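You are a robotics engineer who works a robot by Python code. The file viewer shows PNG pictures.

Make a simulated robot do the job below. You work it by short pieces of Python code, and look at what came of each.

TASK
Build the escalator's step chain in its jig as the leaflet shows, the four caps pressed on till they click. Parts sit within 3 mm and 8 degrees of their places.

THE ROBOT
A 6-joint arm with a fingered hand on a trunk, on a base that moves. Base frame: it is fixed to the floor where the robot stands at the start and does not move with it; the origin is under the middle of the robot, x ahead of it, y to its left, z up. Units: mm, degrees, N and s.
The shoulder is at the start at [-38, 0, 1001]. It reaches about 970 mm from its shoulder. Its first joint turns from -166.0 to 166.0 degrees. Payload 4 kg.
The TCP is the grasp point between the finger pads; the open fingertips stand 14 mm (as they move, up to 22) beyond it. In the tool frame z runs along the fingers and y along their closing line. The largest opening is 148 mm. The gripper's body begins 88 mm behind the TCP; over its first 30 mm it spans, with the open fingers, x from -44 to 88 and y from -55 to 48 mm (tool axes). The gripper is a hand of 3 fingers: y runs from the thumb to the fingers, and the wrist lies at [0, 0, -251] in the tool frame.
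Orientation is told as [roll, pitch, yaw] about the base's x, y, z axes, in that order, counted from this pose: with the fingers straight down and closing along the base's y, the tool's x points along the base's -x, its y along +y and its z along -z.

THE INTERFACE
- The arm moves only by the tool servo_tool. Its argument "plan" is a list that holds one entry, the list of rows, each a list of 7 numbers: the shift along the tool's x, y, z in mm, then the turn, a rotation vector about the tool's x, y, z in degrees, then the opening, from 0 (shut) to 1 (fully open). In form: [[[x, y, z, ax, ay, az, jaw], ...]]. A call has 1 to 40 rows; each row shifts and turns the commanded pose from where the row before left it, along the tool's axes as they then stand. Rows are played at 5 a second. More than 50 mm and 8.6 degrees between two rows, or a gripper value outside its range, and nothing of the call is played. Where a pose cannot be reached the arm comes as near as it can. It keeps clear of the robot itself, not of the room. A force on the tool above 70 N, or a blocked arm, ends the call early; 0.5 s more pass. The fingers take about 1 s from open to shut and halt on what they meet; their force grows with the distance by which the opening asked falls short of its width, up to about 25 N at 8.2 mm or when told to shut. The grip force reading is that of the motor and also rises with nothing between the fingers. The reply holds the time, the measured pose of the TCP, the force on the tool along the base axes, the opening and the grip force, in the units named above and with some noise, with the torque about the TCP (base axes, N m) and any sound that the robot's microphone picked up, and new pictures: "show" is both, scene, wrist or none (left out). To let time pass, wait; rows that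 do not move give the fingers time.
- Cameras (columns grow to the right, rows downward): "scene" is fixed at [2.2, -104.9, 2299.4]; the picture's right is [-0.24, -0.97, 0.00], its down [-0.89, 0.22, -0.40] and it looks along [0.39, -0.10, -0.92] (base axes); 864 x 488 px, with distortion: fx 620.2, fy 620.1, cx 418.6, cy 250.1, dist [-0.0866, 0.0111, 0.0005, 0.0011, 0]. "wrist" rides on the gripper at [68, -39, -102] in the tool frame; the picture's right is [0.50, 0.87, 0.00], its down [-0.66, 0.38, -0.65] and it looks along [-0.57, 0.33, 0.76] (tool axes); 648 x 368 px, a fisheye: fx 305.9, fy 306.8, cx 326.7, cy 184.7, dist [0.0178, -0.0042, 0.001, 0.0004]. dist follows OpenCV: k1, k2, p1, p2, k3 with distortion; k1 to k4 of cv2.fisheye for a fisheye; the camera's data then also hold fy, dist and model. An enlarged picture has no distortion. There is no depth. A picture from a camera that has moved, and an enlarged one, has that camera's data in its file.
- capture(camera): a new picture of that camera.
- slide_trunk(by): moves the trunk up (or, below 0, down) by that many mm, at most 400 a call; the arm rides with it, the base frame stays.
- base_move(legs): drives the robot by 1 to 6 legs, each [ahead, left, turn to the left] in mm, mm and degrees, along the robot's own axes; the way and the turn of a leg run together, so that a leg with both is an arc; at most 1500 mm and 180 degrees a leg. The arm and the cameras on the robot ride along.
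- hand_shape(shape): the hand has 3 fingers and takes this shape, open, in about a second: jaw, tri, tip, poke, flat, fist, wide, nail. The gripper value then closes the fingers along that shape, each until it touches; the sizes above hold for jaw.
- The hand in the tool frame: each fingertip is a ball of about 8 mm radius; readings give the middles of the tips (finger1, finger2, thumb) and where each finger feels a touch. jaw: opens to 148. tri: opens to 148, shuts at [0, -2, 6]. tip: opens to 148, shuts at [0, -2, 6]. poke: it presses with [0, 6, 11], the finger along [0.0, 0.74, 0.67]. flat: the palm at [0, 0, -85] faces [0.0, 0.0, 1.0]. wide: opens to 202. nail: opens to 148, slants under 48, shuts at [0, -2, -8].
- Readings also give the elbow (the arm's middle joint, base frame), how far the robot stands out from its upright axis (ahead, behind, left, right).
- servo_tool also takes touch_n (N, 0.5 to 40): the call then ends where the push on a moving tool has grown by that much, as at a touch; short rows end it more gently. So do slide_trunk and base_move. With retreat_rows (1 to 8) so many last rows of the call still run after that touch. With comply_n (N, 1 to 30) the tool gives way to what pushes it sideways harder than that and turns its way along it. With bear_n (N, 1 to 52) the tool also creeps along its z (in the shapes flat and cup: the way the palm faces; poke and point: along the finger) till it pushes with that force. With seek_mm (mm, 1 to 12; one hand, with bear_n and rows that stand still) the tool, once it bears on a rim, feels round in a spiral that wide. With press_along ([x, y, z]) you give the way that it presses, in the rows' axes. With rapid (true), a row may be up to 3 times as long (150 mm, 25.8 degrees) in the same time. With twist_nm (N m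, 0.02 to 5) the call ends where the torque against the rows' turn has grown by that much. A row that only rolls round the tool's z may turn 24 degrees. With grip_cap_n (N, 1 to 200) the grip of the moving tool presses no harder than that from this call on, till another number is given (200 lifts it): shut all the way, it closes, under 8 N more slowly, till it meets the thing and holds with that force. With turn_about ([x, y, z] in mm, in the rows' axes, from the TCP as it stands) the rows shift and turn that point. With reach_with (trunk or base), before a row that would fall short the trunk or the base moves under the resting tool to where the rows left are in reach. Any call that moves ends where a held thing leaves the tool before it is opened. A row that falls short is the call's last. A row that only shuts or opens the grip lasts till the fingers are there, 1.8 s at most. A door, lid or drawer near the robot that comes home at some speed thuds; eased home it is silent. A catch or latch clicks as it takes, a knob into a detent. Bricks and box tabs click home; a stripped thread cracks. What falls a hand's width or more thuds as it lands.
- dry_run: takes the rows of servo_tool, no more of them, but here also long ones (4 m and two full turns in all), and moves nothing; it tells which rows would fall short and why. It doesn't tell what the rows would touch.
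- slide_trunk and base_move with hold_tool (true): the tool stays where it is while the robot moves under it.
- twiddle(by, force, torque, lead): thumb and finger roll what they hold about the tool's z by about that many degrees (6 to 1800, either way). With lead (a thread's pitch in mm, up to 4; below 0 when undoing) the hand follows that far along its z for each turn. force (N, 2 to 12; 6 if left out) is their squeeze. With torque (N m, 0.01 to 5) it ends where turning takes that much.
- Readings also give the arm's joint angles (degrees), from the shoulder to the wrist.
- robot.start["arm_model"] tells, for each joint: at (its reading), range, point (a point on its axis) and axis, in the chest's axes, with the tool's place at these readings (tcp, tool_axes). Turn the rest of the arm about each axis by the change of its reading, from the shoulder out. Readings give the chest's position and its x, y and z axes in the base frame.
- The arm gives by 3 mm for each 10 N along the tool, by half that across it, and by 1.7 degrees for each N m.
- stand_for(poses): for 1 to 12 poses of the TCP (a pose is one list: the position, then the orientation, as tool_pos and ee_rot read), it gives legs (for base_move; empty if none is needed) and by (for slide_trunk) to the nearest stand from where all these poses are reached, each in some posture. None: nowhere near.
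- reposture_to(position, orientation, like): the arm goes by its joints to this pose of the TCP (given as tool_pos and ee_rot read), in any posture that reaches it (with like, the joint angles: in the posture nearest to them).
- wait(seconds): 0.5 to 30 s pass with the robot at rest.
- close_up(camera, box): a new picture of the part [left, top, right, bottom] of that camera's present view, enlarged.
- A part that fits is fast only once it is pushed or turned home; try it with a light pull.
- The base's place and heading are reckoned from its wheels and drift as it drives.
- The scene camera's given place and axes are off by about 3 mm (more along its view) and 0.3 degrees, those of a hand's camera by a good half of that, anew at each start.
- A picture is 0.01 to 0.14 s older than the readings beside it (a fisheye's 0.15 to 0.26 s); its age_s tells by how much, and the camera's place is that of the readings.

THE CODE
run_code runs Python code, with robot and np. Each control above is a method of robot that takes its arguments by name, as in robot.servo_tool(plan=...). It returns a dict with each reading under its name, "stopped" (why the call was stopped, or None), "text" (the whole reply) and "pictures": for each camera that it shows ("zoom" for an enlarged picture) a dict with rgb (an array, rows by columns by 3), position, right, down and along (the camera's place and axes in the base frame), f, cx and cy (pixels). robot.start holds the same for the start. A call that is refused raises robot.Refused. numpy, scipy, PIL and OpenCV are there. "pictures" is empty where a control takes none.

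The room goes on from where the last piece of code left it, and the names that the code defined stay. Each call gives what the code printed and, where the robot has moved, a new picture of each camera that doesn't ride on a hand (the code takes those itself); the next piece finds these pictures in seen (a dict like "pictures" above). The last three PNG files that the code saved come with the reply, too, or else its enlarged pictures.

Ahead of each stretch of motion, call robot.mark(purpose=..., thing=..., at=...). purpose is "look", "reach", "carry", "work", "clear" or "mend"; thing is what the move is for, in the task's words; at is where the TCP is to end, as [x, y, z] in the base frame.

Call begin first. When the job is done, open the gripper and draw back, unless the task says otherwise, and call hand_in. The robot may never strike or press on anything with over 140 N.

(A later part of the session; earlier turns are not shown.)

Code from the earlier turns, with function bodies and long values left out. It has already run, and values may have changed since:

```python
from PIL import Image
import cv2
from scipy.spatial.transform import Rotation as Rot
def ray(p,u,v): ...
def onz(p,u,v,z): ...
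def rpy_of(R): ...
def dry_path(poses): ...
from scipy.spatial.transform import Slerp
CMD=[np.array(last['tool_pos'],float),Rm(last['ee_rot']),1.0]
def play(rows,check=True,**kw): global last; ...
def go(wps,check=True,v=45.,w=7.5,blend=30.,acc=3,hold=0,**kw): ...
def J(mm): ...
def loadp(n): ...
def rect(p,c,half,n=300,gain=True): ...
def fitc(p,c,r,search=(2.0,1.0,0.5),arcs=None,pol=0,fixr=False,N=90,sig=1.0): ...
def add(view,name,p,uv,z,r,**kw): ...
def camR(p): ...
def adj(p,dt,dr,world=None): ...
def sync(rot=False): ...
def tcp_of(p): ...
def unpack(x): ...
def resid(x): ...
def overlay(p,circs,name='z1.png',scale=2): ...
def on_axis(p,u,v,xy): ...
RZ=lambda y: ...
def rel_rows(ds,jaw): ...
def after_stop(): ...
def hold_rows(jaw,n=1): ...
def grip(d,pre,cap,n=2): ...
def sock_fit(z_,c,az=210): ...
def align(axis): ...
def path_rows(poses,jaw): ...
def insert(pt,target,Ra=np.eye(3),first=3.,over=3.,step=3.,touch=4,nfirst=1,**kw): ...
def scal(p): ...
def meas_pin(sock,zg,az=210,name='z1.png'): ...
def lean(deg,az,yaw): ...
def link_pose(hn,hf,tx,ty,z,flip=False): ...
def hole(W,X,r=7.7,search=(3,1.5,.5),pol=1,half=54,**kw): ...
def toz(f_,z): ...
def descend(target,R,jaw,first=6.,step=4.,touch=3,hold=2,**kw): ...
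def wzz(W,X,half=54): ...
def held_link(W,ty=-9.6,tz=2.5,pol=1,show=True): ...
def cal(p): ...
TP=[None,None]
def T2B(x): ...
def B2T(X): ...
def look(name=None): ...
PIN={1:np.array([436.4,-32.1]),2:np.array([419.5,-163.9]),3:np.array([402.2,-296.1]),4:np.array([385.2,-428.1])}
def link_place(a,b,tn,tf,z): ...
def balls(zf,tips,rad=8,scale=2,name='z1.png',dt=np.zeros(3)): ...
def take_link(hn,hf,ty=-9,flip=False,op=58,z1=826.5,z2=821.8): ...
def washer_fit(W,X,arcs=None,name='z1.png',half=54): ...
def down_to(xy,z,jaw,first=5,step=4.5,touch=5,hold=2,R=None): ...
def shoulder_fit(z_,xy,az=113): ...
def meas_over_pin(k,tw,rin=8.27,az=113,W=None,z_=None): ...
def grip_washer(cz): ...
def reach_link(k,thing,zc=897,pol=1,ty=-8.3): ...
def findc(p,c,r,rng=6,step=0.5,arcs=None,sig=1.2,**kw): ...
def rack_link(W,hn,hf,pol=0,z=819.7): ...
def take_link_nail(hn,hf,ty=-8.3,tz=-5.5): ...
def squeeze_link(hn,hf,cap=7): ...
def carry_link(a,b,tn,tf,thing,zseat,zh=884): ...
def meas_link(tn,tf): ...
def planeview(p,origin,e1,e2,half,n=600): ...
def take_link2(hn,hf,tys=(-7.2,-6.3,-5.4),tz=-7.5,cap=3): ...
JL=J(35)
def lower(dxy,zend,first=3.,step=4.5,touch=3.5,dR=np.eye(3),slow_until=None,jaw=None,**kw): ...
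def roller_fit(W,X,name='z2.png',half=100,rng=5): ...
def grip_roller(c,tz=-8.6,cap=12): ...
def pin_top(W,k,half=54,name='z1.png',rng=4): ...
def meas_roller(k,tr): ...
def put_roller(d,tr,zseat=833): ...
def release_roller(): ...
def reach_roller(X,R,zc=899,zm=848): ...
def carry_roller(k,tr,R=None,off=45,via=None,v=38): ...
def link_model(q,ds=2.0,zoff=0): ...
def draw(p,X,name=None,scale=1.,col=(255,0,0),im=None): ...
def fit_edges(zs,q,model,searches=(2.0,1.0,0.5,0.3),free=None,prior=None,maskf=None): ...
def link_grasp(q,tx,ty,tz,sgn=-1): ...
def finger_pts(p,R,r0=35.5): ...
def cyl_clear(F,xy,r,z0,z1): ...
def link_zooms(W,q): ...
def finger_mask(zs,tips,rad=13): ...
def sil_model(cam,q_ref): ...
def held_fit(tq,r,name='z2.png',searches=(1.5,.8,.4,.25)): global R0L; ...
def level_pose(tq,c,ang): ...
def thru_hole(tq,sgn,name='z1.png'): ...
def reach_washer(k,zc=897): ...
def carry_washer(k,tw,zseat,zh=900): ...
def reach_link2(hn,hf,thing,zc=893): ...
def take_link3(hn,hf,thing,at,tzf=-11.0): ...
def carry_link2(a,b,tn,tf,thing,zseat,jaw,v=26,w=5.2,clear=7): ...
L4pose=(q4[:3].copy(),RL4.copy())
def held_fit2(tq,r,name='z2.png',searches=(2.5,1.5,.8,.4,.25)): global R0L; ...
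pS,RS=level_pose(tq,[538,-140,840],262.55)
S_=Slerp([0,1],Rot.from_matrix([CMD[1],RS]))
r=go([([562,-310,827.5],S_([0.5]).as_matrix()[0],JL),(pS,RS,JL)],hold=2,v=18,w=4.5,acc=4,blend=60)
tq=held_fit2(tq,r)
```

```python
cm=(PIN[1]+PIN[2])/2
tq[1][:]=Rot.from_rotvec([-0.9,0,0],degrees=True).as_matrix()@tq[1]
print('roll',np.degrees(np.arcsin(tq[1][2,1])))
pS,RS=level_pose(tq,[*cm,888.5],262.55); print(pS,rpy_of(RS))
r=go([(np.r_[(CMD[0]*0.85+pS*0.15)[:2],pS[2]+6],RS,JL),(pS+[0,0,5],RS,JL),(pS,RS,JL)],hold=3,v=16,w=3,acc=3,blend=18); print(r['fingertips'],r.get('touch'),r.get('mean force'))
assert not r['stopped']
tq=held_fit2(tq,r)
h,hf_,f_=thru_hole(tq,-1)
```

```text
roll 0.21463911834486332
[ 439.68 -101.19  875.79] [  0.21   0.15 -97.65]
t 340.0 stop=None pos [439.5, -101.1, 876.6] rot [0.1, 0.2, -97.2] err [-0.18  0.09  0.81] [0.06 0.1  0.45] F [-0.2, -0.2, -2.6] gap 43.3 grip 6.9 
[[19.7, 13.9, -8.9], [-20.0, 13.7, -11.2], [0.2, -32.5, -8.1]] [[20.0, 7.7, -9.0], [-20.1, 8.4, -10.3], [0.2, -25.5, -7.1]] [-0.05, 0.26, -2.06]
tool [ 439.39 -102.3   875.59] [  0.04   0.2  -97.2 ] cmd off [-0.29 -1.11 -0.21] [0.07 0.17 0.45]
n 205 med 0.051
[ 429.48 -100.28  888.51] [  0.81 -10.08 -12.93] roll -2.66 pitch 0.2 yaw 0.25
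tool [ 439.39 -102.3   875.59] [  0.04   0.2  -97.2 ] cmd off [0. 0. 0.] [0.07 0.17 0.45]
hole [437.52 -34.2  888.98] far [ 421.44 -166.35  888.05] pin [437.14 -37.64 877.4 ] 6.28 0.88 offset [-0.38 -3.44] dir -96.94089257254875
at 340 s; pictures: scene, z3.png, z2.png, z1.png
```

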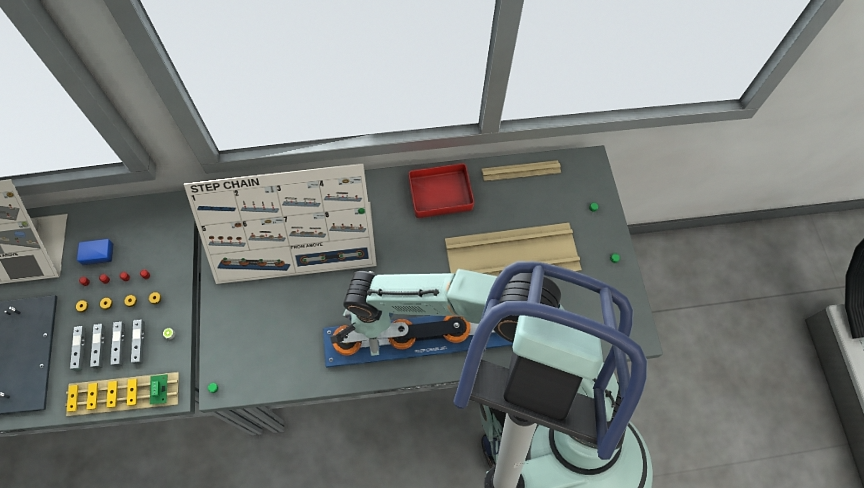

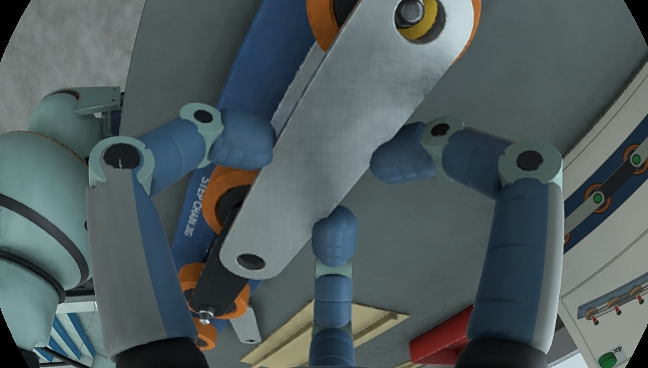

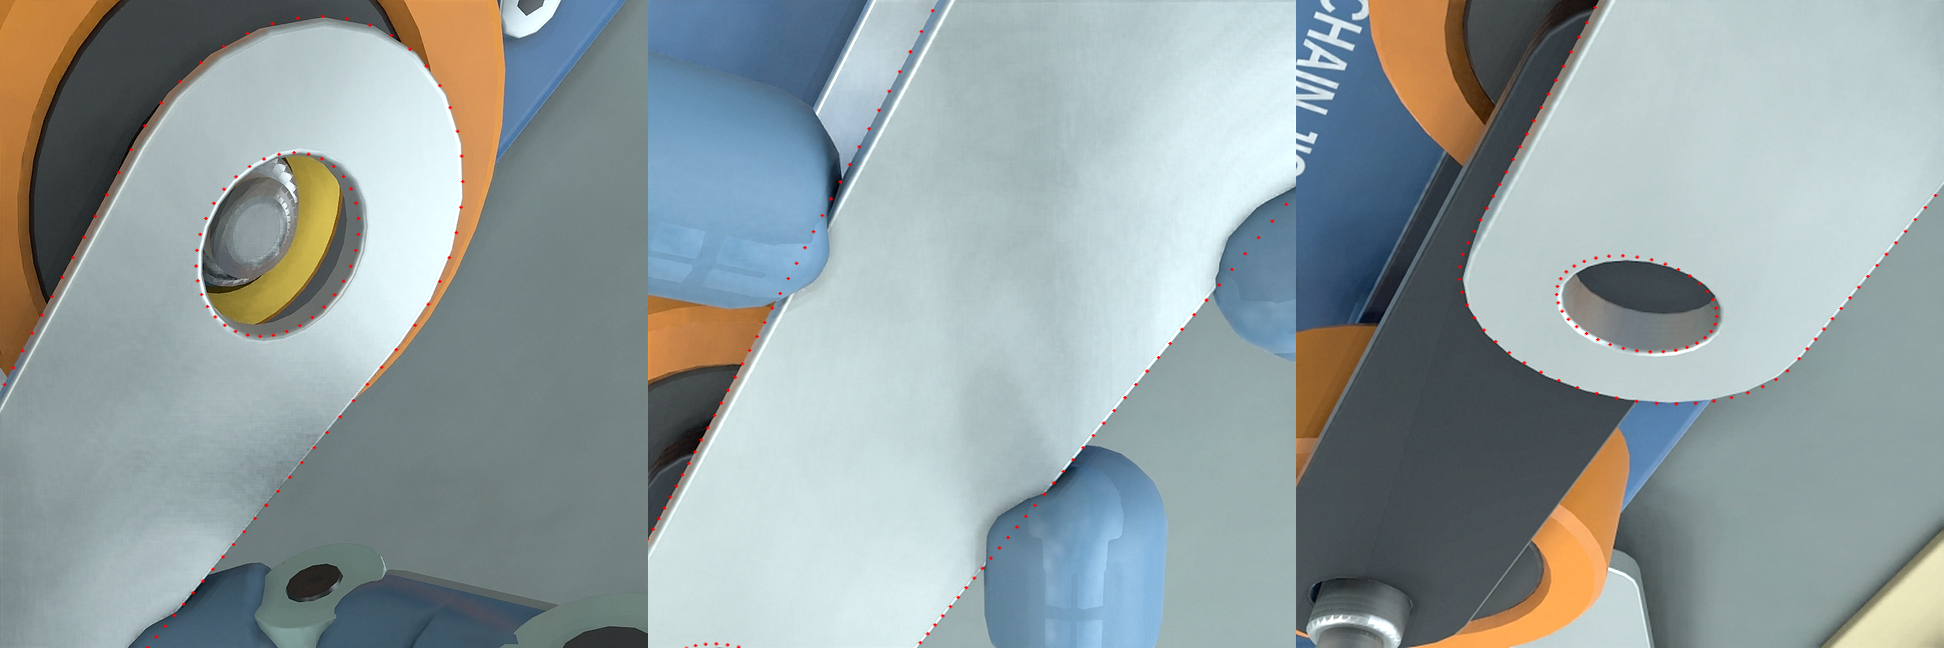

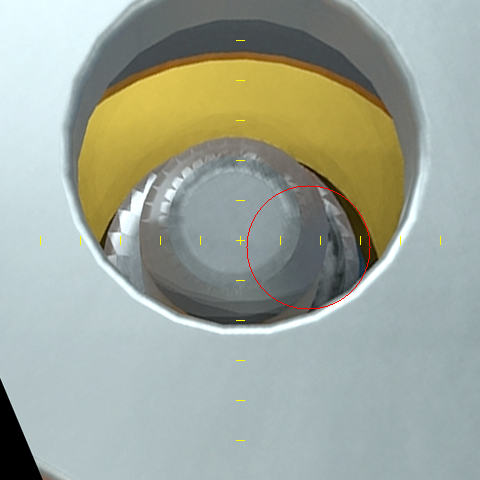

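```python
W,zn,zf,fn,ff=meas_link(np.array([67.4,-9.4,-12.8]),np.array([-65.7,-9.7,-12.8]))
P1=fitc(zn,[438.47,-34.0,877.4],3.0,search=(.5,.3)); print('pin1',P1['c'],P1['r'])
z3_=wzz(W,np.r_[PIN[3],872],30); c3=np.r_[P1['c'][:2]+PIN[3]-PIN[1],877.4]
overlay(z3_,[(c3,3.1),(c3-[0,0,1.9],4.7,(0,255,255)),(c3-[0,0,8.83],6.77,(0,255,0))],'z1.png',1.0)
print('link dir',np.degrees(np.arctan2(*(fn['c']-ff['c'])[1::-1])))
```

```text
tool [ 439.39 -102.3   875.59] [  0.04   0.2  -97.2 ] cmd off [0. 0. 0.] [0.07 0.17 0.45]
[438.16 -34.04 888.62] [ 67.61  -9.77 -12.8 ] 15.72 0.94
[ 421.99 -166.5   888.15] [-65.84  -9.22 -12.8 ] 15.36 0.96
pitch 133.44830026659466
pin1 [438.51 -33.94 877.4 ] 2.684726641281345
link dir 83.0413858897659
at 340 s; pictures: z3.png, z2.png, z1.png
```

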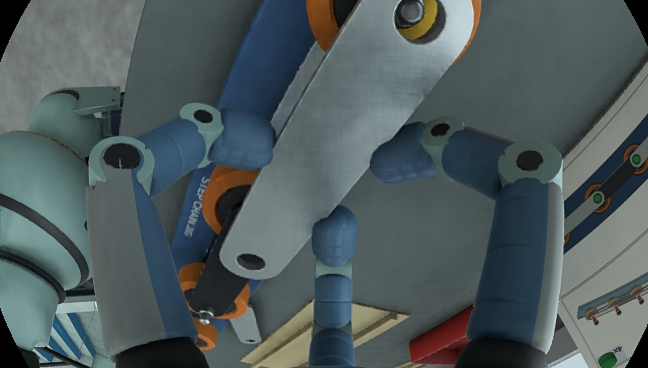

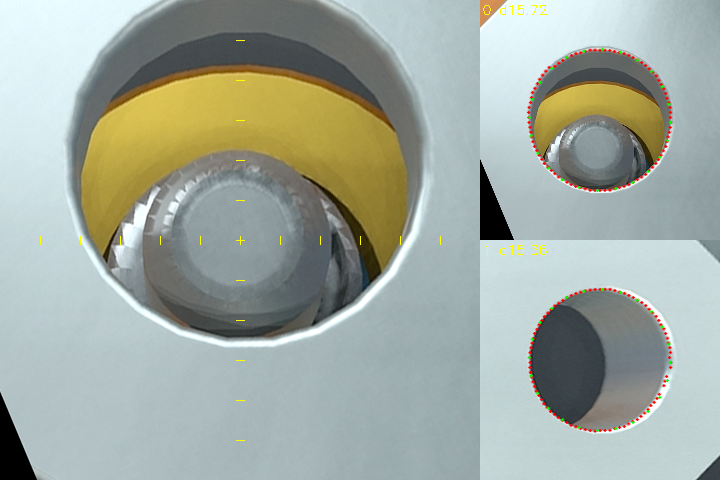

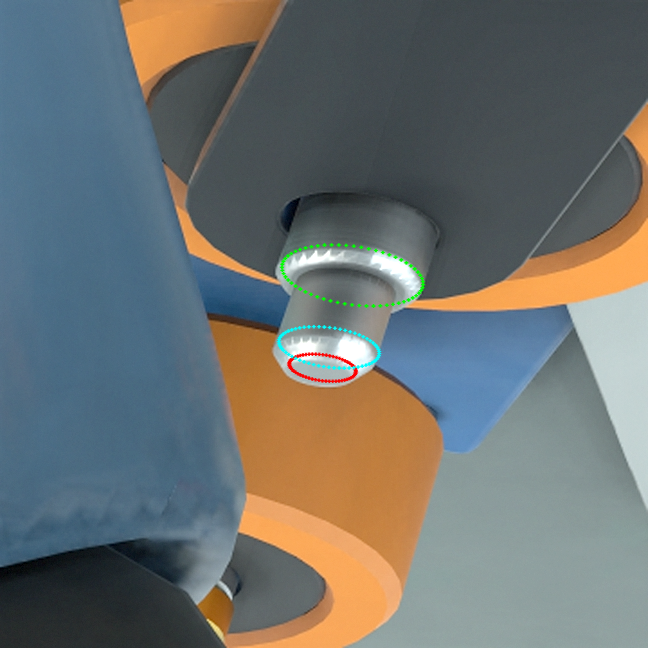

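```python
r=lower([-0.25,0.17],852.5,first=2,slow_until=900,jaw=JL,touch=3.5,dR=Rot.from_rotvec([0,0,-0.47],degrees=True).as_matrix())
W=look('z3.png')
za=wzz(W,np.r_[PIN[1],870],60); zb=wzz(W,np.r_[PIN[2],870],40); Image.fromarray(np.hstack([za['rgb'],zb['rgb']])).save('z1.png')
```

```text
t 341.9 stop=stopped in row 7: the force on the tool changed by as much as was asked; the commanded pose now lies on the row's line, as far along as the tool got pos [440.8, -101.5, 856.0] rot [0.2, 0.2, -97.7] err [1.66 0.63 3.5 ] [0.05 0.   0.42] F [0.0, 1.5, 0.3] gap 42.8 grip 6.8 
[[19.6, 13.6, -10.9], [-20.0, 13.7, -11.2], [0.2, -32.5, -8.1]] [[19.4, 7.2, -10.2], [-19.5, 8.1, -9.1], [-0.3, -25.5, -7.5]]
tool [ 439.84 -102.55  856.03] [  0.05   0.26 -97.68] cmd off [ 0.7  -0.42  0.03] [0.13 0.14 0.44]
at 342 s; pictures: scene, z3.png, z1.png
```

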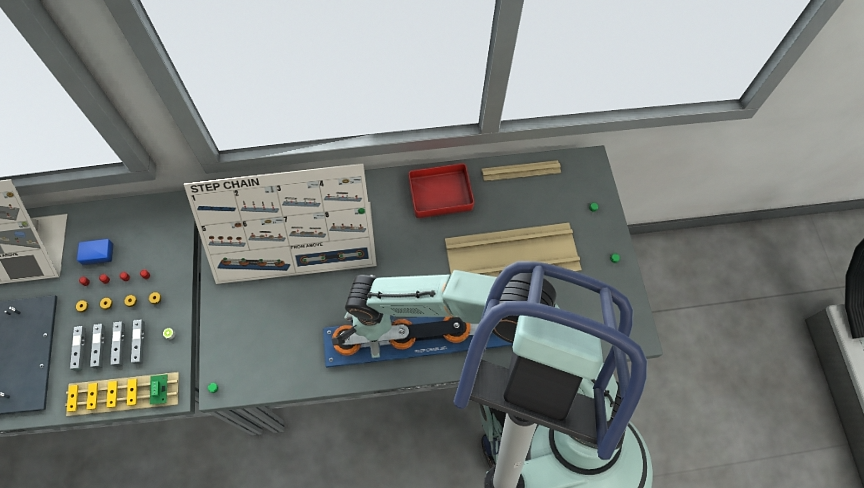

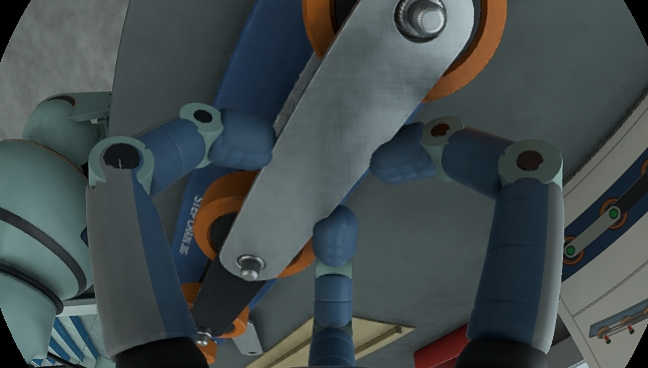

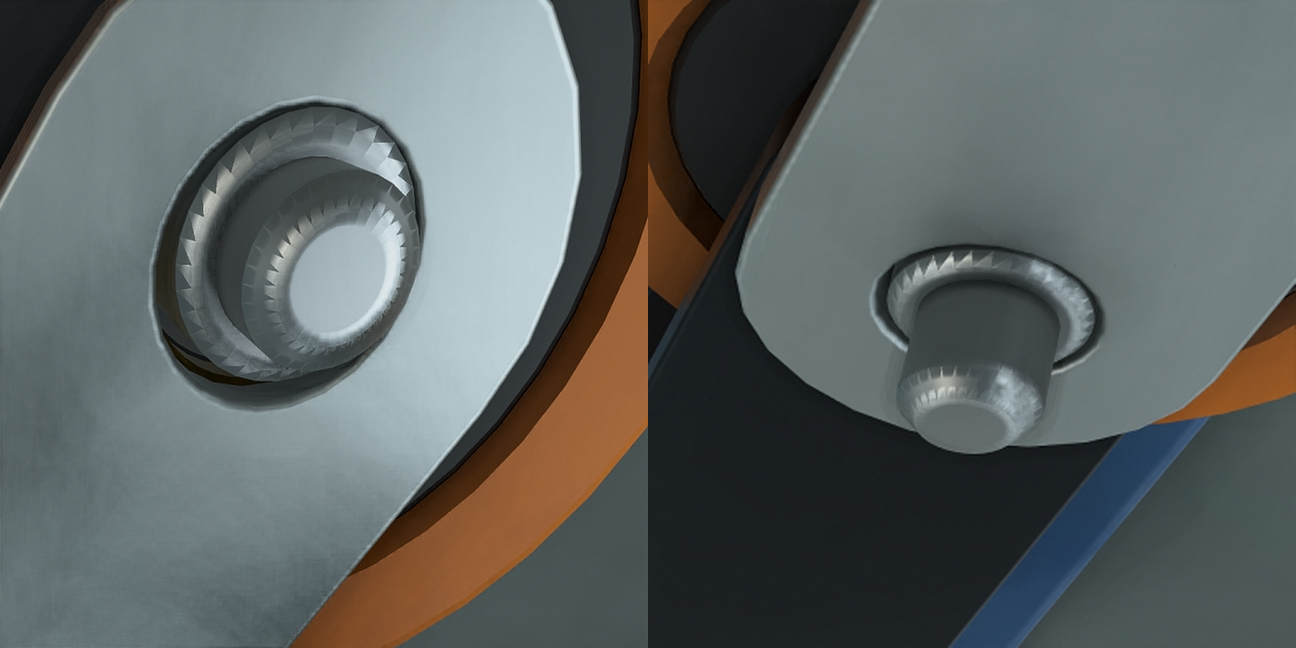

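```python
R0L=L4pose[1]; q4=np.r_[L4pose[0],0,0,0]
for tx in (0,3,5):
  for tz in (40,13,-8):
    p,R=link_grasp(q4,tx,-8.3,tz,sgn=1); F=finger_pts(p,R)
    print(tx,tz,p,rpy_of(R),[cyl_clear(F,PIN[k],35,833,857.5) for k in (4,)],[cyl_clear(F,PIN[k],14,858,864) for k in (4,)],[cyl_clear(F,PIN[k],7,833,878) for k in (4,)])
print(dry_path([(CMD[0]+[0,0,40],CMD[1])]+[link_grasp(q4,3,-8.3,tz,sgn=1) for tz in (80,13,-9)]))
```

```text
0 40 [ 478.92 -450.92  852.3 ] [ -8.84   4.52 -71.33] [(np.float64(22.9), np.float64(-90.0))] [(np.float64(38.4), np.float64(-90.0))] [(np.float64(42.6), np.float64(-90.0))]
0 13 [ 474.32 -450.26  825.71] [ -8.84   4.52 -71.33] [(np.float64(10.5), np.float64(-90.0))] [(np.float64(30.7), np.float64(-90.0))] [(np.float64(36.6), np.float64(-90.0))]
0 -8 [ 470.74 -449.74  805.02] [ -8.84   4.52 -71.33] [(np.float64(6.1), np.float64(-90.0))] [(np.float64(26.9), np.float64(-90.0))] [(np.float64(33.9), np.float64(-90.0))]
3 40 [ 479.88 -453.76  852.07] [ -8.84   4.52 -71.33] [(np.float64(24.9), np.float64(-90.0))] [(np.float64(40.8), np.float64(-90.0))] [(np.float64(45.2), np.float64(-90.0))]
3 13 [ 475.28 -453.09  825.47] [ -8.84   4.52 -71.33] [(np.float64(13.2), np.float64(-90.0))] [(np.float64(33.5), np.float64(-90.0))] [(np.float64(39.5), np.float64(-90.0))]
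3 -8 [ 471.7  -452.57  804.78] [ -8.84   4.52 -71.33] [(np.float64(9.0), np.float64(-90.0))] [(np.float64(29.8), np.float64(-90.0))] [(np.float64(36.8), np.float64(-90.0))]
5 40 [ 480.52 -455.64  851.91] [ -8.84   4.52 -71.33] [(np.float64(26.2), np.float64(-90.0))] [(np.float64(42.5), np.float64(-90.0))] [(np.float64(47.0), np.float64(-90.0))]
5 13 [ 475.91 -454.98  825.31] [ -8.84   4.52 -71.33] [(np.float64(15.0), np.float64(-90.0))] [(np.float64(35.3), np.float64(-90.0))] [(np.float64(41.4), np.float64(-90.0))]
5 -8 [ 472.33 -454.46  804.63] [ -8.84   4.52 -71.33] [(np.float64(10.9), np.float64(-90.0))] [(np.float64(31.7), np.float64(-90.0))] [(np.float64(38.7), np.float64(-90.0))]
every row is in reach
at 342 s; pictures: scene
```

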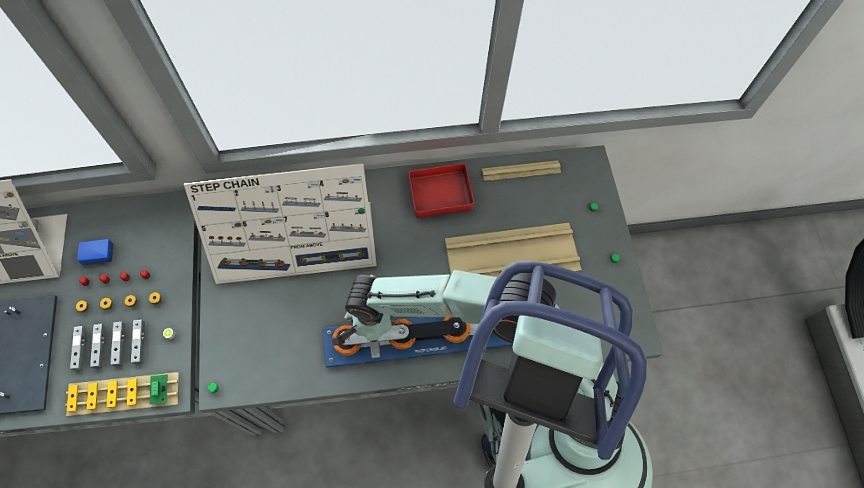

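```python
robot.mark(purpose='clear',thing='light link',at=[*CMD[0][:2],893])
r=play(hold_rows(J(56),2)); print(r['fingertips'],r.get('touch'))
pa,Rg=link_grasp(q4,2,-8.3,70,sgn=1); pb,_=link_grasp(q4,2,-8.3,13,sgn=1)
robot.mark(purpose='reach',thing='light link',at=[*link_grasp(q4,2,-8.3,-8,sgn=1)[0]])
p0=CMD[0].copy()
r=go([([*p0[:2],896],CMD[1],J(56)),(pa+[0,10,8],Rg,J(55)),(pb,Rg,J(55))],hold=3,blend=18,w=8,v=42)
print(r['fingertips'])
tq=held_fit2((B2T(q4[:3])*0+[2,-8.3,13],np.array([[1,0,0],[0,-1,0],[0,0,-1.]])),r,searches=(3.5,2,1,.5,.3))
```

```text
t 343.2 stop=None pos [439.5, -101.6, 855.8] rot [0.2, 0.2, -97.7] err [-0.34  0.95 -0.23] [0.05 0.   0.42] F [-0.3, -0.4, -0.3] gap 56.7 grip 0.1 
[[30.7, 17.7, -3.1], [-30.7, 17.4, -2.9], [-0.1, -36.6, -3.3]] None
t 346.5 stop=None pos [477.0, -451.5, 825.1] rot [-8.8, 4.6, -71.0] err [ 2.03  0.65 -0.44] [ 0.08 -0.01  0.33] F [0.2, 0.0, -0.1] gap 55.4 grip 0.1 
[[30.8, 17.0, -3.2], [-31.4, 17.8, -3.9], [-0.4, -35.2, -3.9]]
tool [ 476.1  -451.61  825.75] [ -8.76   4.79 -71.09] cmd off [1.13 0.54 0.21] [0.28 0.01 0.24]
n 100 med 0.099
[ 461.03 -449.03  821.9 ] [  6.97 -12.59   6.44] roll -10.05 pitch -0.54 yaw 0.15
at 347 s; pictures: scene, z3.png, z2.png
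```

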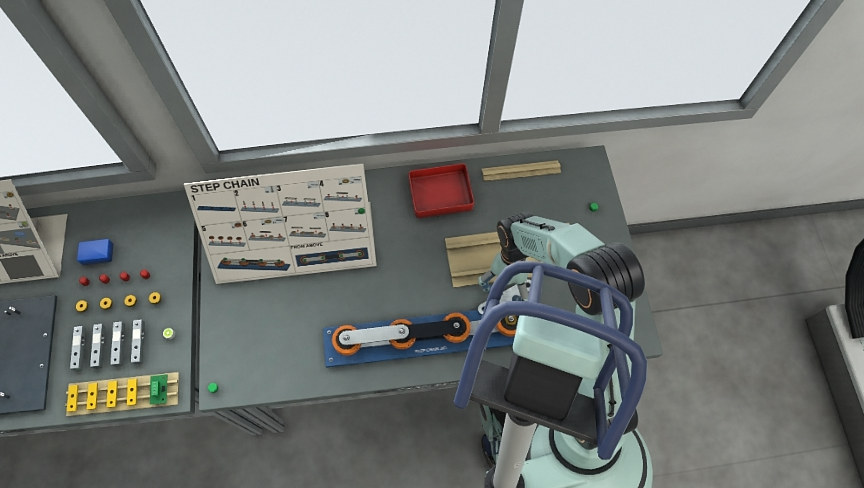

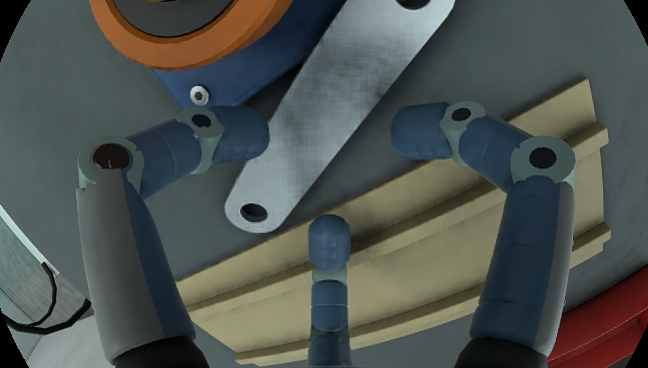

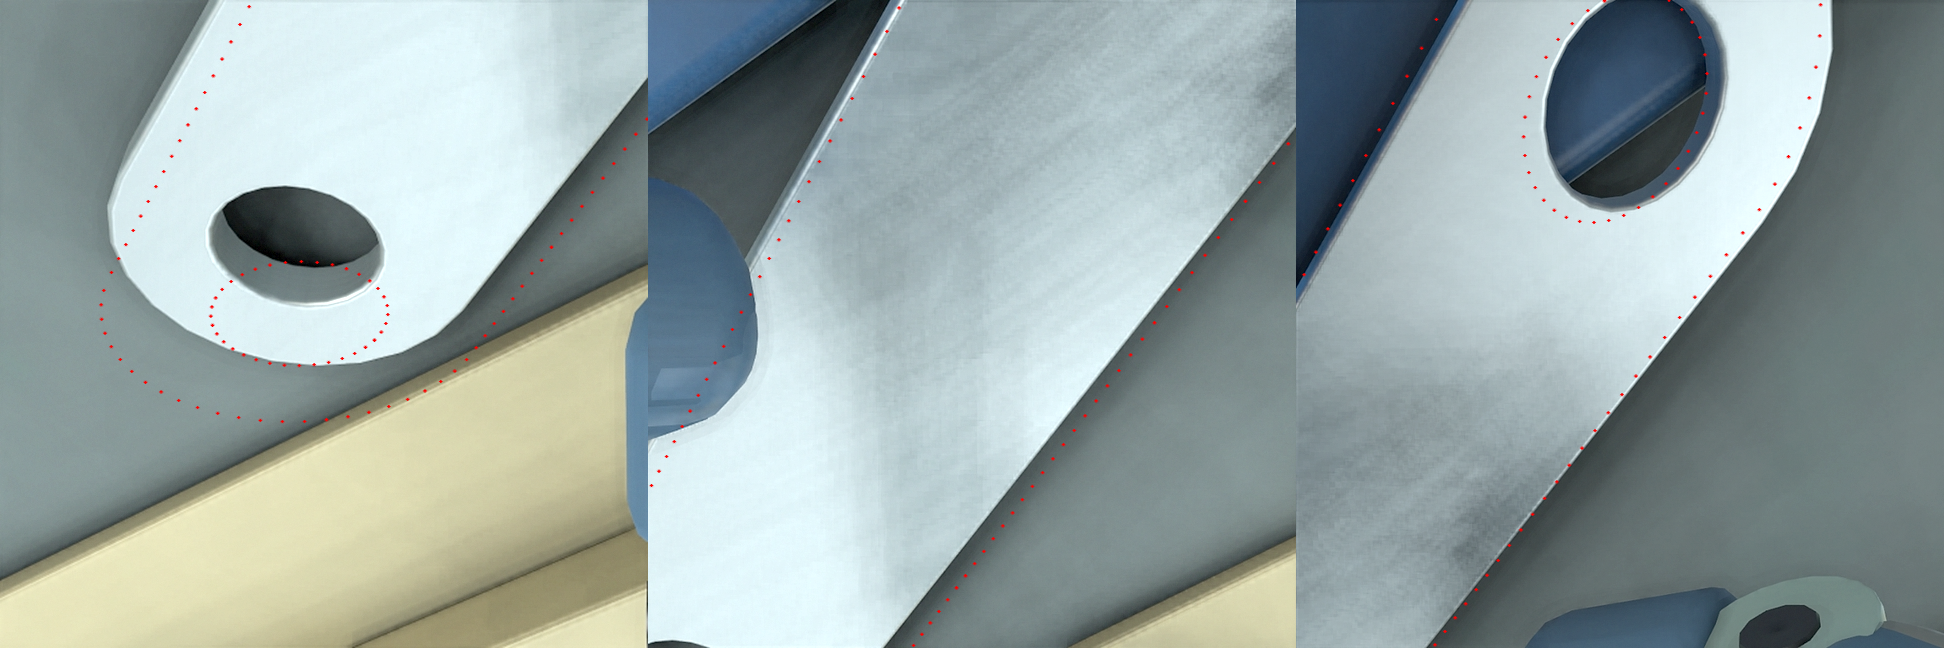

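```python
W=look(); Lt1=np.array([[1,0,0],[0,-1,0],[0,0,-1.]]); R0L=TP[1]@Lt1; qi=np.r_[T2B([2,-8.3,13]),0,0,0]
zs=link_zooms(W,qi)
def on_tool(p,u,v,tz):
    o,d=ray(p,u,v); o=B2T(o); d=TP[1].T@d; return o+d*(tz-o[2])/d[2]
tz=13
for _ in range(5):
    a=on_tool(zs[0],296,246,tz); b=on_tool(zs[2],338,95,tz); tz=-102+(tz+102)*133.1/np.linalg.norm(a-b)
print(a,b)
u=(b-a)/np.linalg.norm(b-a); n_=np.array([0,0,-1.])
tq=held_fit2(((a+b)/2,np.stack([u,np.cross(n_,u),n_],1)),r,searches=(1.5,.8,.4,.3))
RLk=TP[1]@tq[1]; print('tilt',np.degrees(np.arccos(RLk[2,2])),'az',np.degrees(np.arctan2(RLk[1,2],RLk[0,2])))
```

```text
tool [ 476.1  -451.61  825.75] [ -8.76   4.79 -71.09] cmd off [0. 0. 0.] [0.28 0.01 0.24]
[-57.15 -15.13  12.49] [ 75.86 -10.15  12.49]
tool [ 476.1  -451.61  825.75] [ -8.76   4.79 -71.09] cmd off [0. 0. 0.] [0.28 0.01 0.24]
n 211 med 0.044
[ 459.37 -447.21  816.37] [  8.76 -12.69  12.23] roll -1.4 pitch -0.71 yaw 1.95
tilt 11.578415111816213 az -9.547260347815172
at 347 s; pictures: z3.png, z2.png
```

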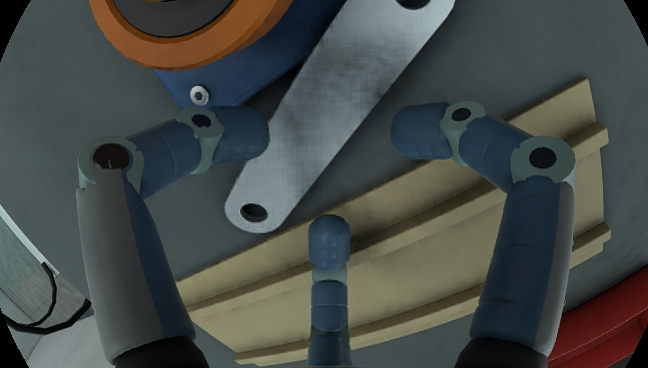

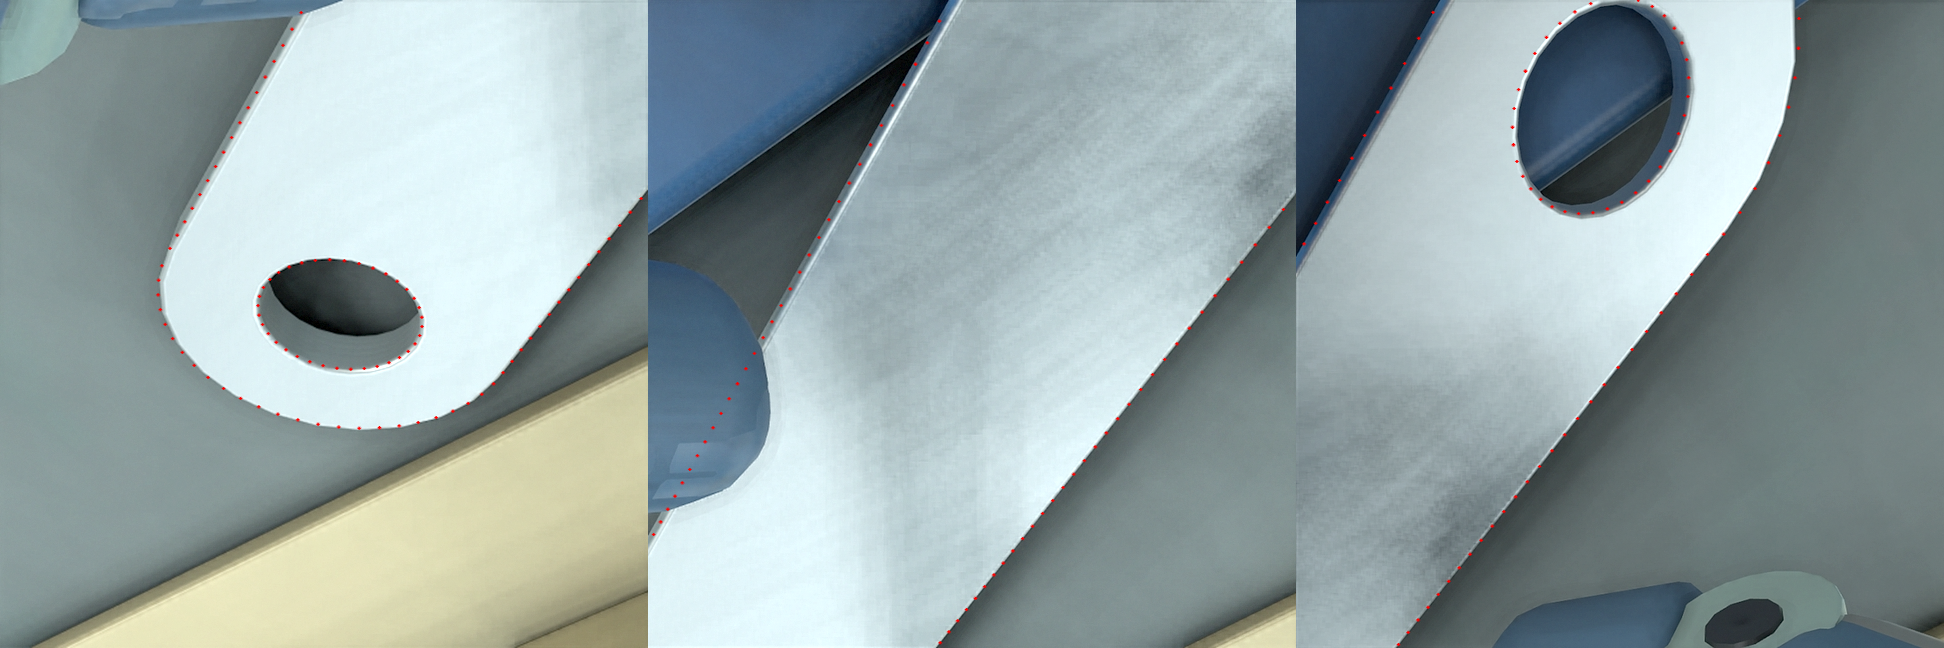

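```python
zr_=wzz(W,np.r_[PIN[4]+[18,-18],850],130)
c=np.r_[PIN[4],856.2]
fr=fitc(zr_,c+[0,0,1.1],24.4,search=(3,1.5,.6),arcs=[(-100,30)],fixr=True); print(fr['c'],fr['inl'])
overlay(zr_,[(fr['c'],24.4),(fr['c']-[0,0,1.2],35,(0,255,255)),(fr['c']-[0,0,22],35,(0,255,0))],'z1.png',1.4)
R0L=TP[1]@tq[1]; q4=np.r_[T2B(tq[0]+[0.3,0.2,0.5]),0,0,0]
ze=link_zooms(W,q4)[1]
e1=onz(ze,0,232,813.3); e2=onz(ze,280,35,813.3); print('edge',e1,e2)
for tx in (2,4,6):
    for ln in (0,4):
        p,R=link_grasp(q4,tx,-8.3,-8,sgn=1); R=R@Rot.from_rotvec([-ln,0,0],degrees=True).as_matrix(); p=q4[:3]-R@[tx,-8.3,-8]
        out=[]
        for r0,back in ((35.5,6),(32,0)):
            F=finger_pts(p-R[:,2]*back,R,r0); out.append(cyl_clear(F,fr['c'][:2],35,834,857.5)[0])
        print(tx,ln,p,rpy_of(R),out)
```

```text
[ 387.03 -429.78  857.3 ] 1.0
edge [ 433.07 -465.37  813.3 ] [ 437.32 -433.05  813.3 ]
2 0 [ 466.15 -445.99  806.37] [-10.34   5.2  -73.14] [np.float64(0.6), np.float64(0.7)]
2 4 [ 466.77 -445.85  806.86] [ -6.34   5.2  -73.14] [np.float64(-0.9), np.float64(-1.1)]
4 0 [ 466.72 -447.9   806.19] [-10.34   5.2  -73.14] [np.float64(2.4), np.float64(2.5)]
4 4 [ 467.35 -447.76  806.68] [ -6.34   5.2  -73.14] [np.float64(1.0), np.float64(0.8)]
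6 0 [ 467.3  -449.8   806.01] [-10.34   5.2  -73.14] [np.float64(4.3), np.float64(4.3)]
6 4 [ 467.92 -449.66  806.5 ] [ -6.34   5.2  -73.14] [np.float64(2.8), np.float64(2.7)]
at 347 s; pictures: z1.png
```

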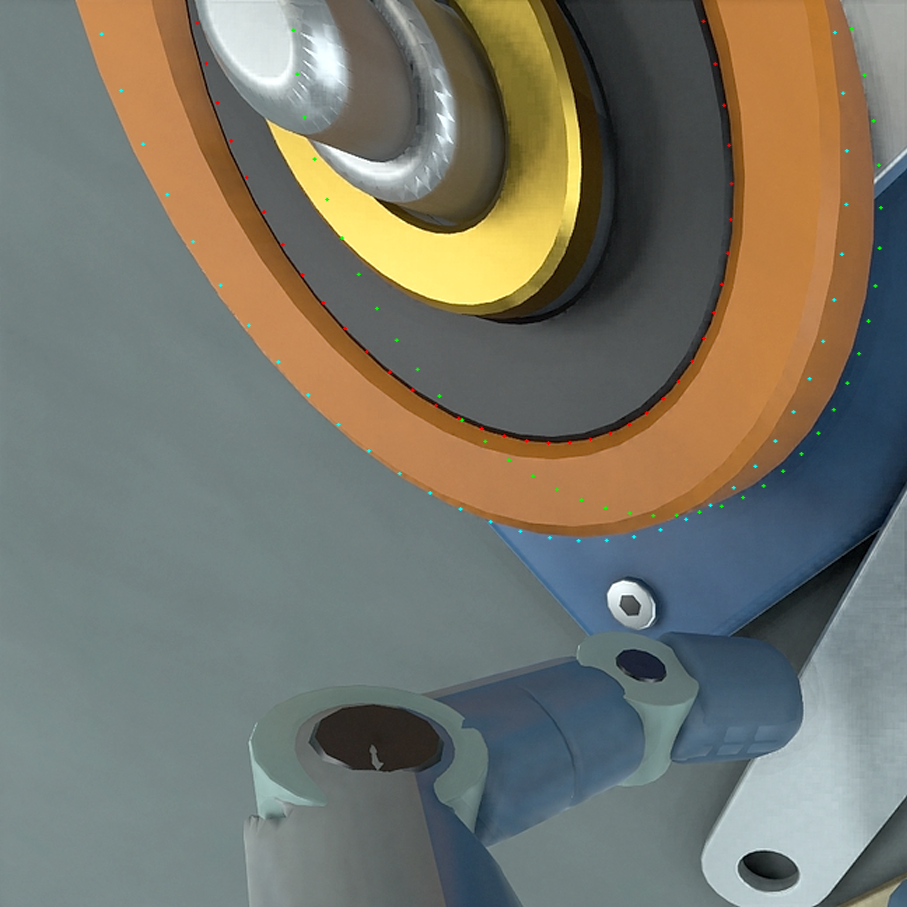

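```python
t0=tq[0]+[0.3,0.2,0.4]; dx,dy=t0[0]-3.5,t0[1]+8.6; dz=t0[2]+1.8
rows=[[dx*.55,dy*.55,1.0,0,0,0,J(55)],[dx*.45,dy*.45,2.5,0,0,0,J(55)],[0,0,(dz-3.5)*.55,0,0,0,J(55)],[0,0,(dz-3.5)*.45,0,0,0,J(55)],[0,0,3.2,0,0,0,J(51)],[0,0,3.2,0,0,0,J(47)],[0,0,0,0,0,0,J(47)]]
rows=[[float(x) for x in w_] for w_ in rows]
r=play(rows,touch_n=8,grip_cap_n=3); print(r['fingertips'],r.get('touch'),r.get('mean force'))
if not r['stopped']:
    r=play(hold_rows(JL,4),grip_cap_n=7); print(r['fingertips'],r.get('touch'),r.get('mean force'))
tq=held_fit2((np.array([3.5,-8.6,-8.0]),Rot.from_rotvec([-1.3,0,0.3],degrees=True).as_matrix()@Lt1),r)
```

```text
t 348.3 stop=None pos [468.5, -447.7, 807.5] rot [-8.9, 4.6, -71.0] err [ 1.35 -0.59  1.23] [0.05 0.08 0.34] F [1.1, -0.5, 4.9] gap 48.0 grip 3.3 
[[26.6, 15.2, -7.0], [-26.1, 15.4, -6.5], [0.6, -32.6, -6.4]] [[26.5, 10.5, -3.7], None, [4.4, -31.7, -0.7]] None
t 349.2 stop=None pos [468.2, -447.9, 806.1] rot [-8.8, 4.6, -71.0] err [ 1.05 -0.79 -0.17] [ 0.08 -0.01  0.33] F [1.0, 0.8, 1.9] gap 44.6 grip 6.6 
[[22.5, 15.2, -9.0], [-21.1, 13.7, -10.5], [0.3, -30.8, -8.1]] [[20.9, 10.0, -2.8], [-19.1, 7.8, -2.4], [-0.8, -25.8, -5.2]] [0.94, 0.47, 1.54]
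tool [ 468.13 -447.75  806.15] [ -8.87   4.76 -71.1 ] cmd off [ 0.98 -0.64 -0.13] [0.21 0.11 0.23]
n 205 med 0.035
[ 459.92 -447.78  815.28] [ 3.38 -9.05 -7.58] roll -1.17 pitch -0.31 yaw 1.84
at 349 s; pictures: scene, z3.png, z2.png
```

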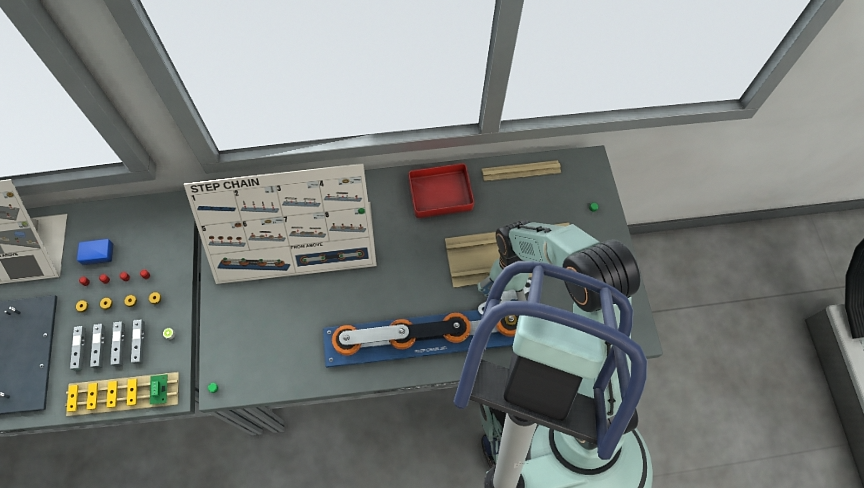

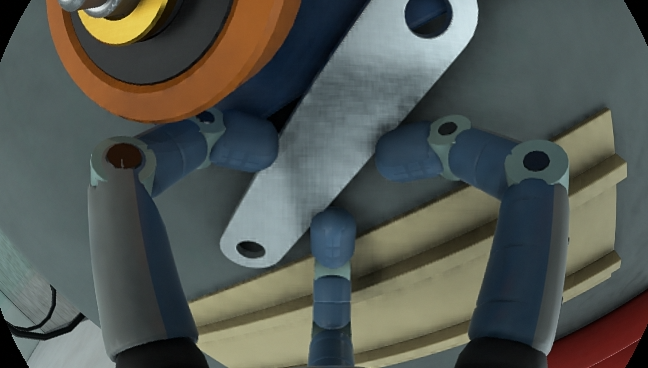

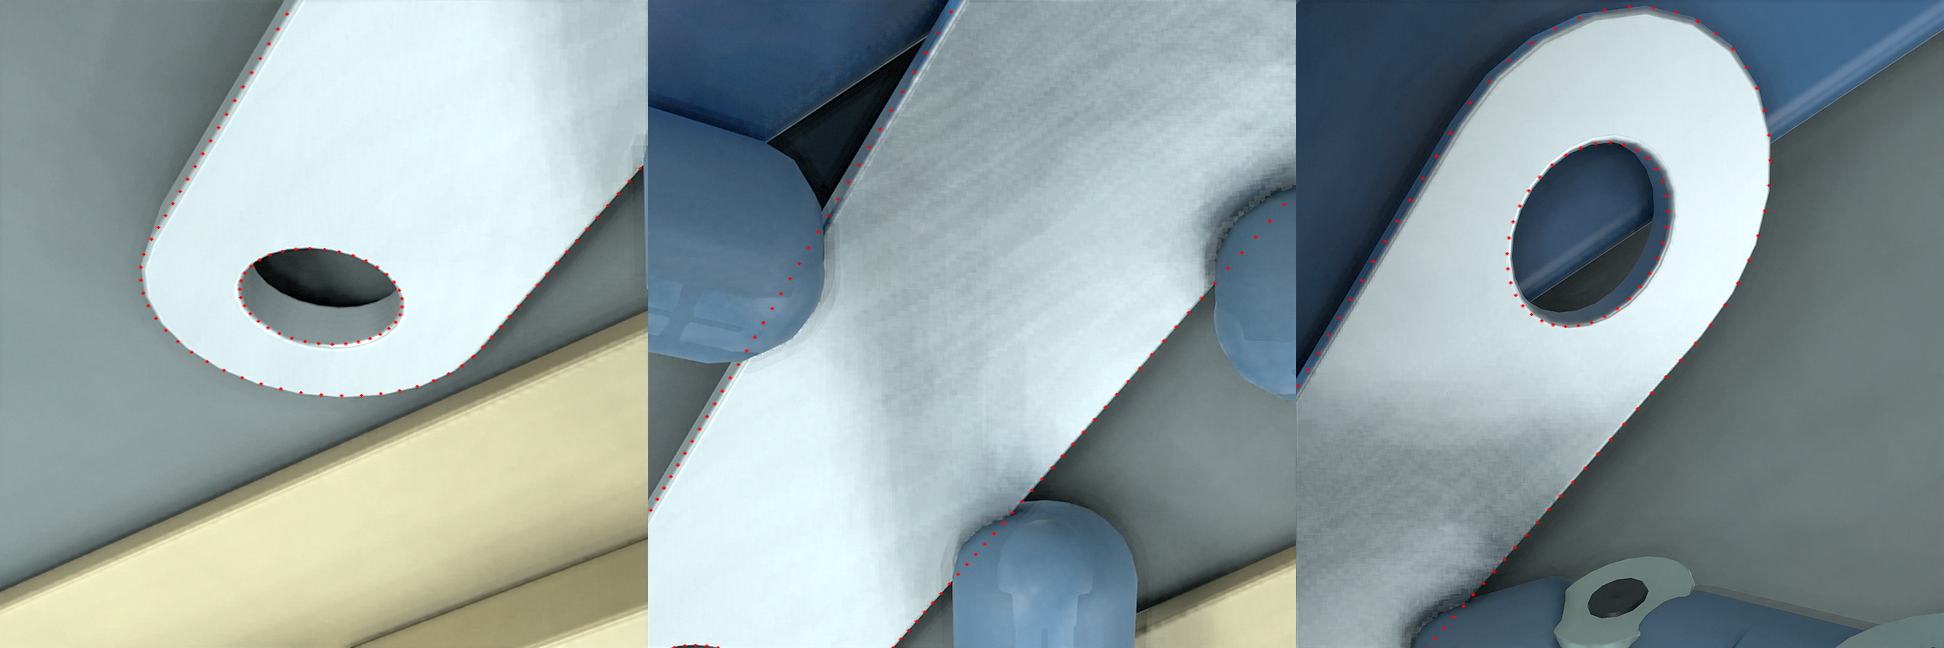

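```python
robot.mark(purpose='carry',thing='light link',at=[405,-364,861])
r=play(rel_rows([[0.3,-0.2,1.5],[1,-0.6,3],[1.7,-1.2,5],[1.7,-1.2,5],[0.8,-0.6,2.5]],JL)+hold_rows(JL,3)); print(r['fingertips'],r.get('touch'),r.get('mean force'))
tq=held_fit2(tq,r)
```

```text
t 350.9 stop=None pos [473.4, -450.5, 823.1] rot [-8.8, 4.7, -71.1] err [-0.23  1.05 -0.05] [0.18 0.02 0.23] F [-0.6, 0.9, -2.1] gap 43.5 grip 7.0 
[[20.9, 14.0, -8.7], [-21.3, 13.0, -9.3], [0.4, -31.2, -6.7]] [[19.4, 7.6, -2.0], [-19.1, 7.1, -2.7], [-3.7, -27.2, 0.0]] [0.03, 0.16, -2.13]
tool [ 472.81 -452.24  822.69] [ -8.7    4.68 -71.05] cmd off [-0.82 -0.69 -0.45] [ 0.19 -0.07  0.28]
n 211 med 0.031
[ 462.9  -452.42  828.69] [  3.53 -10.19  -4.24] roll 2.26 pitch 2.24 yaw 1.01
at 351 s; pictures: scene, z3.png, z2.png
```

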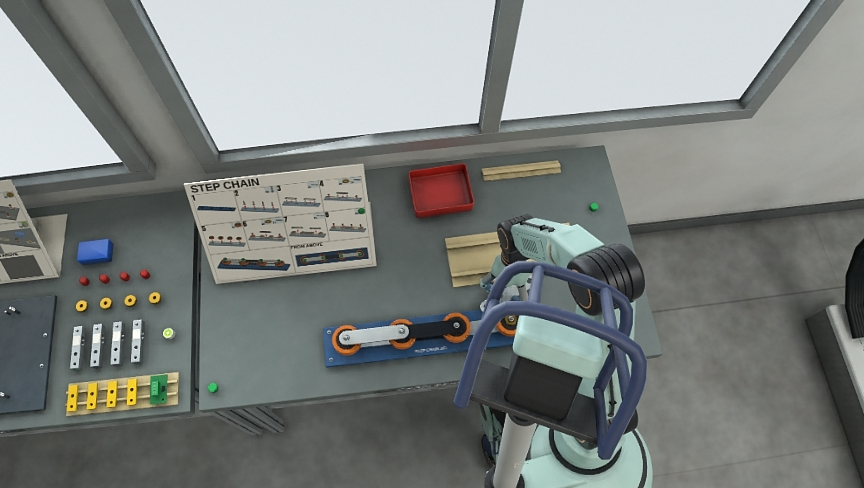

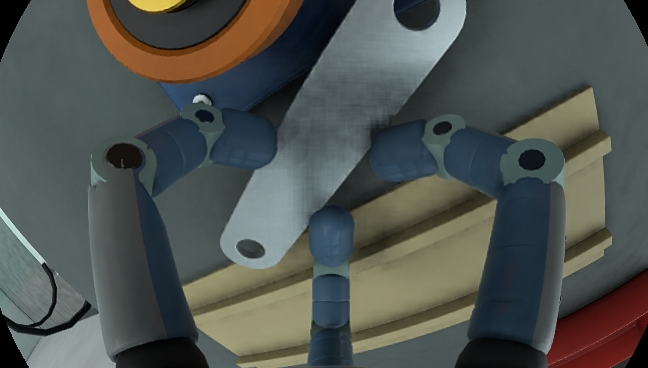

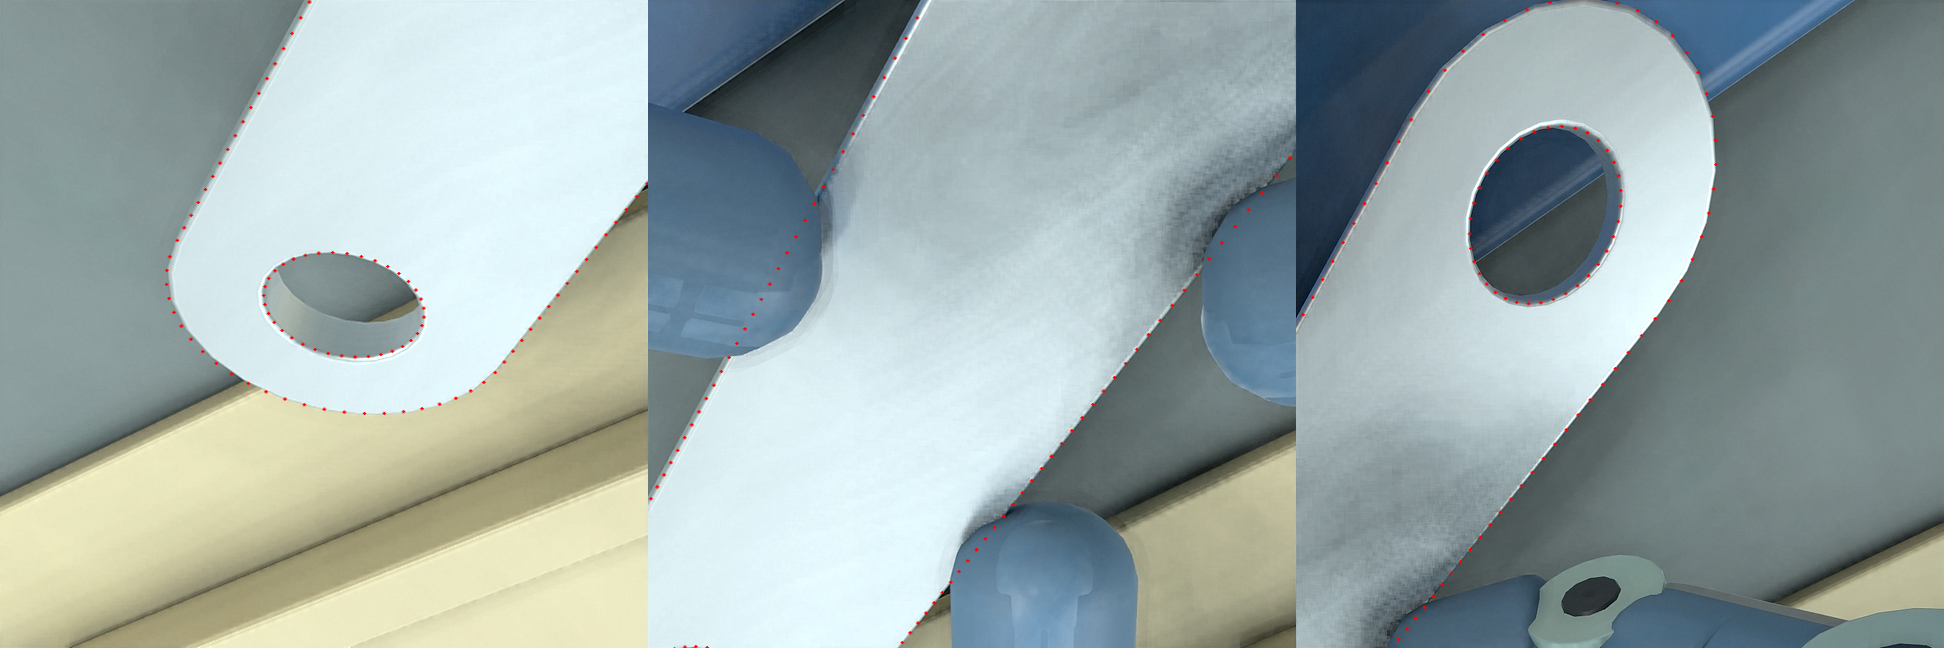

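```python
W=look()
im=rect(W,[540,-450,815.6],90,900).copy()
for k in range(-80,81,10):
    cv2.line(im,(445,450-k*5),(455,450-k*5),(255,0,0),1); cv2.line(im,(450-k*5,445),(450-k*5,455),(255,0,0),1)
Image.fromarray(im).save('z1.png')
tqs=held_fit(tq,r,searches=(1.0,.6,.4,.25))
```

```text
tool [ 472.81 -452.24  822.69] [ -8.7    4.68 -71.05] cmd off [0. 0. 0.] [ 0.19 -0.07  0.28]
tool [ 472.81 -452.24  822.69] [ -8.7    4.68 -71.05] cmd off [0. 0. 0.] [ 0.19 -0.07  0.28]
n 188 med 0.022
n 187 med 0.024
[ 462.85 -452.52  829.06] [  3.49 -10.32  -4.59] roll 3.29 pitch 2.14 yaw 0.92
at 351 s; pictures: z1.png, z3.png, z2.png
```

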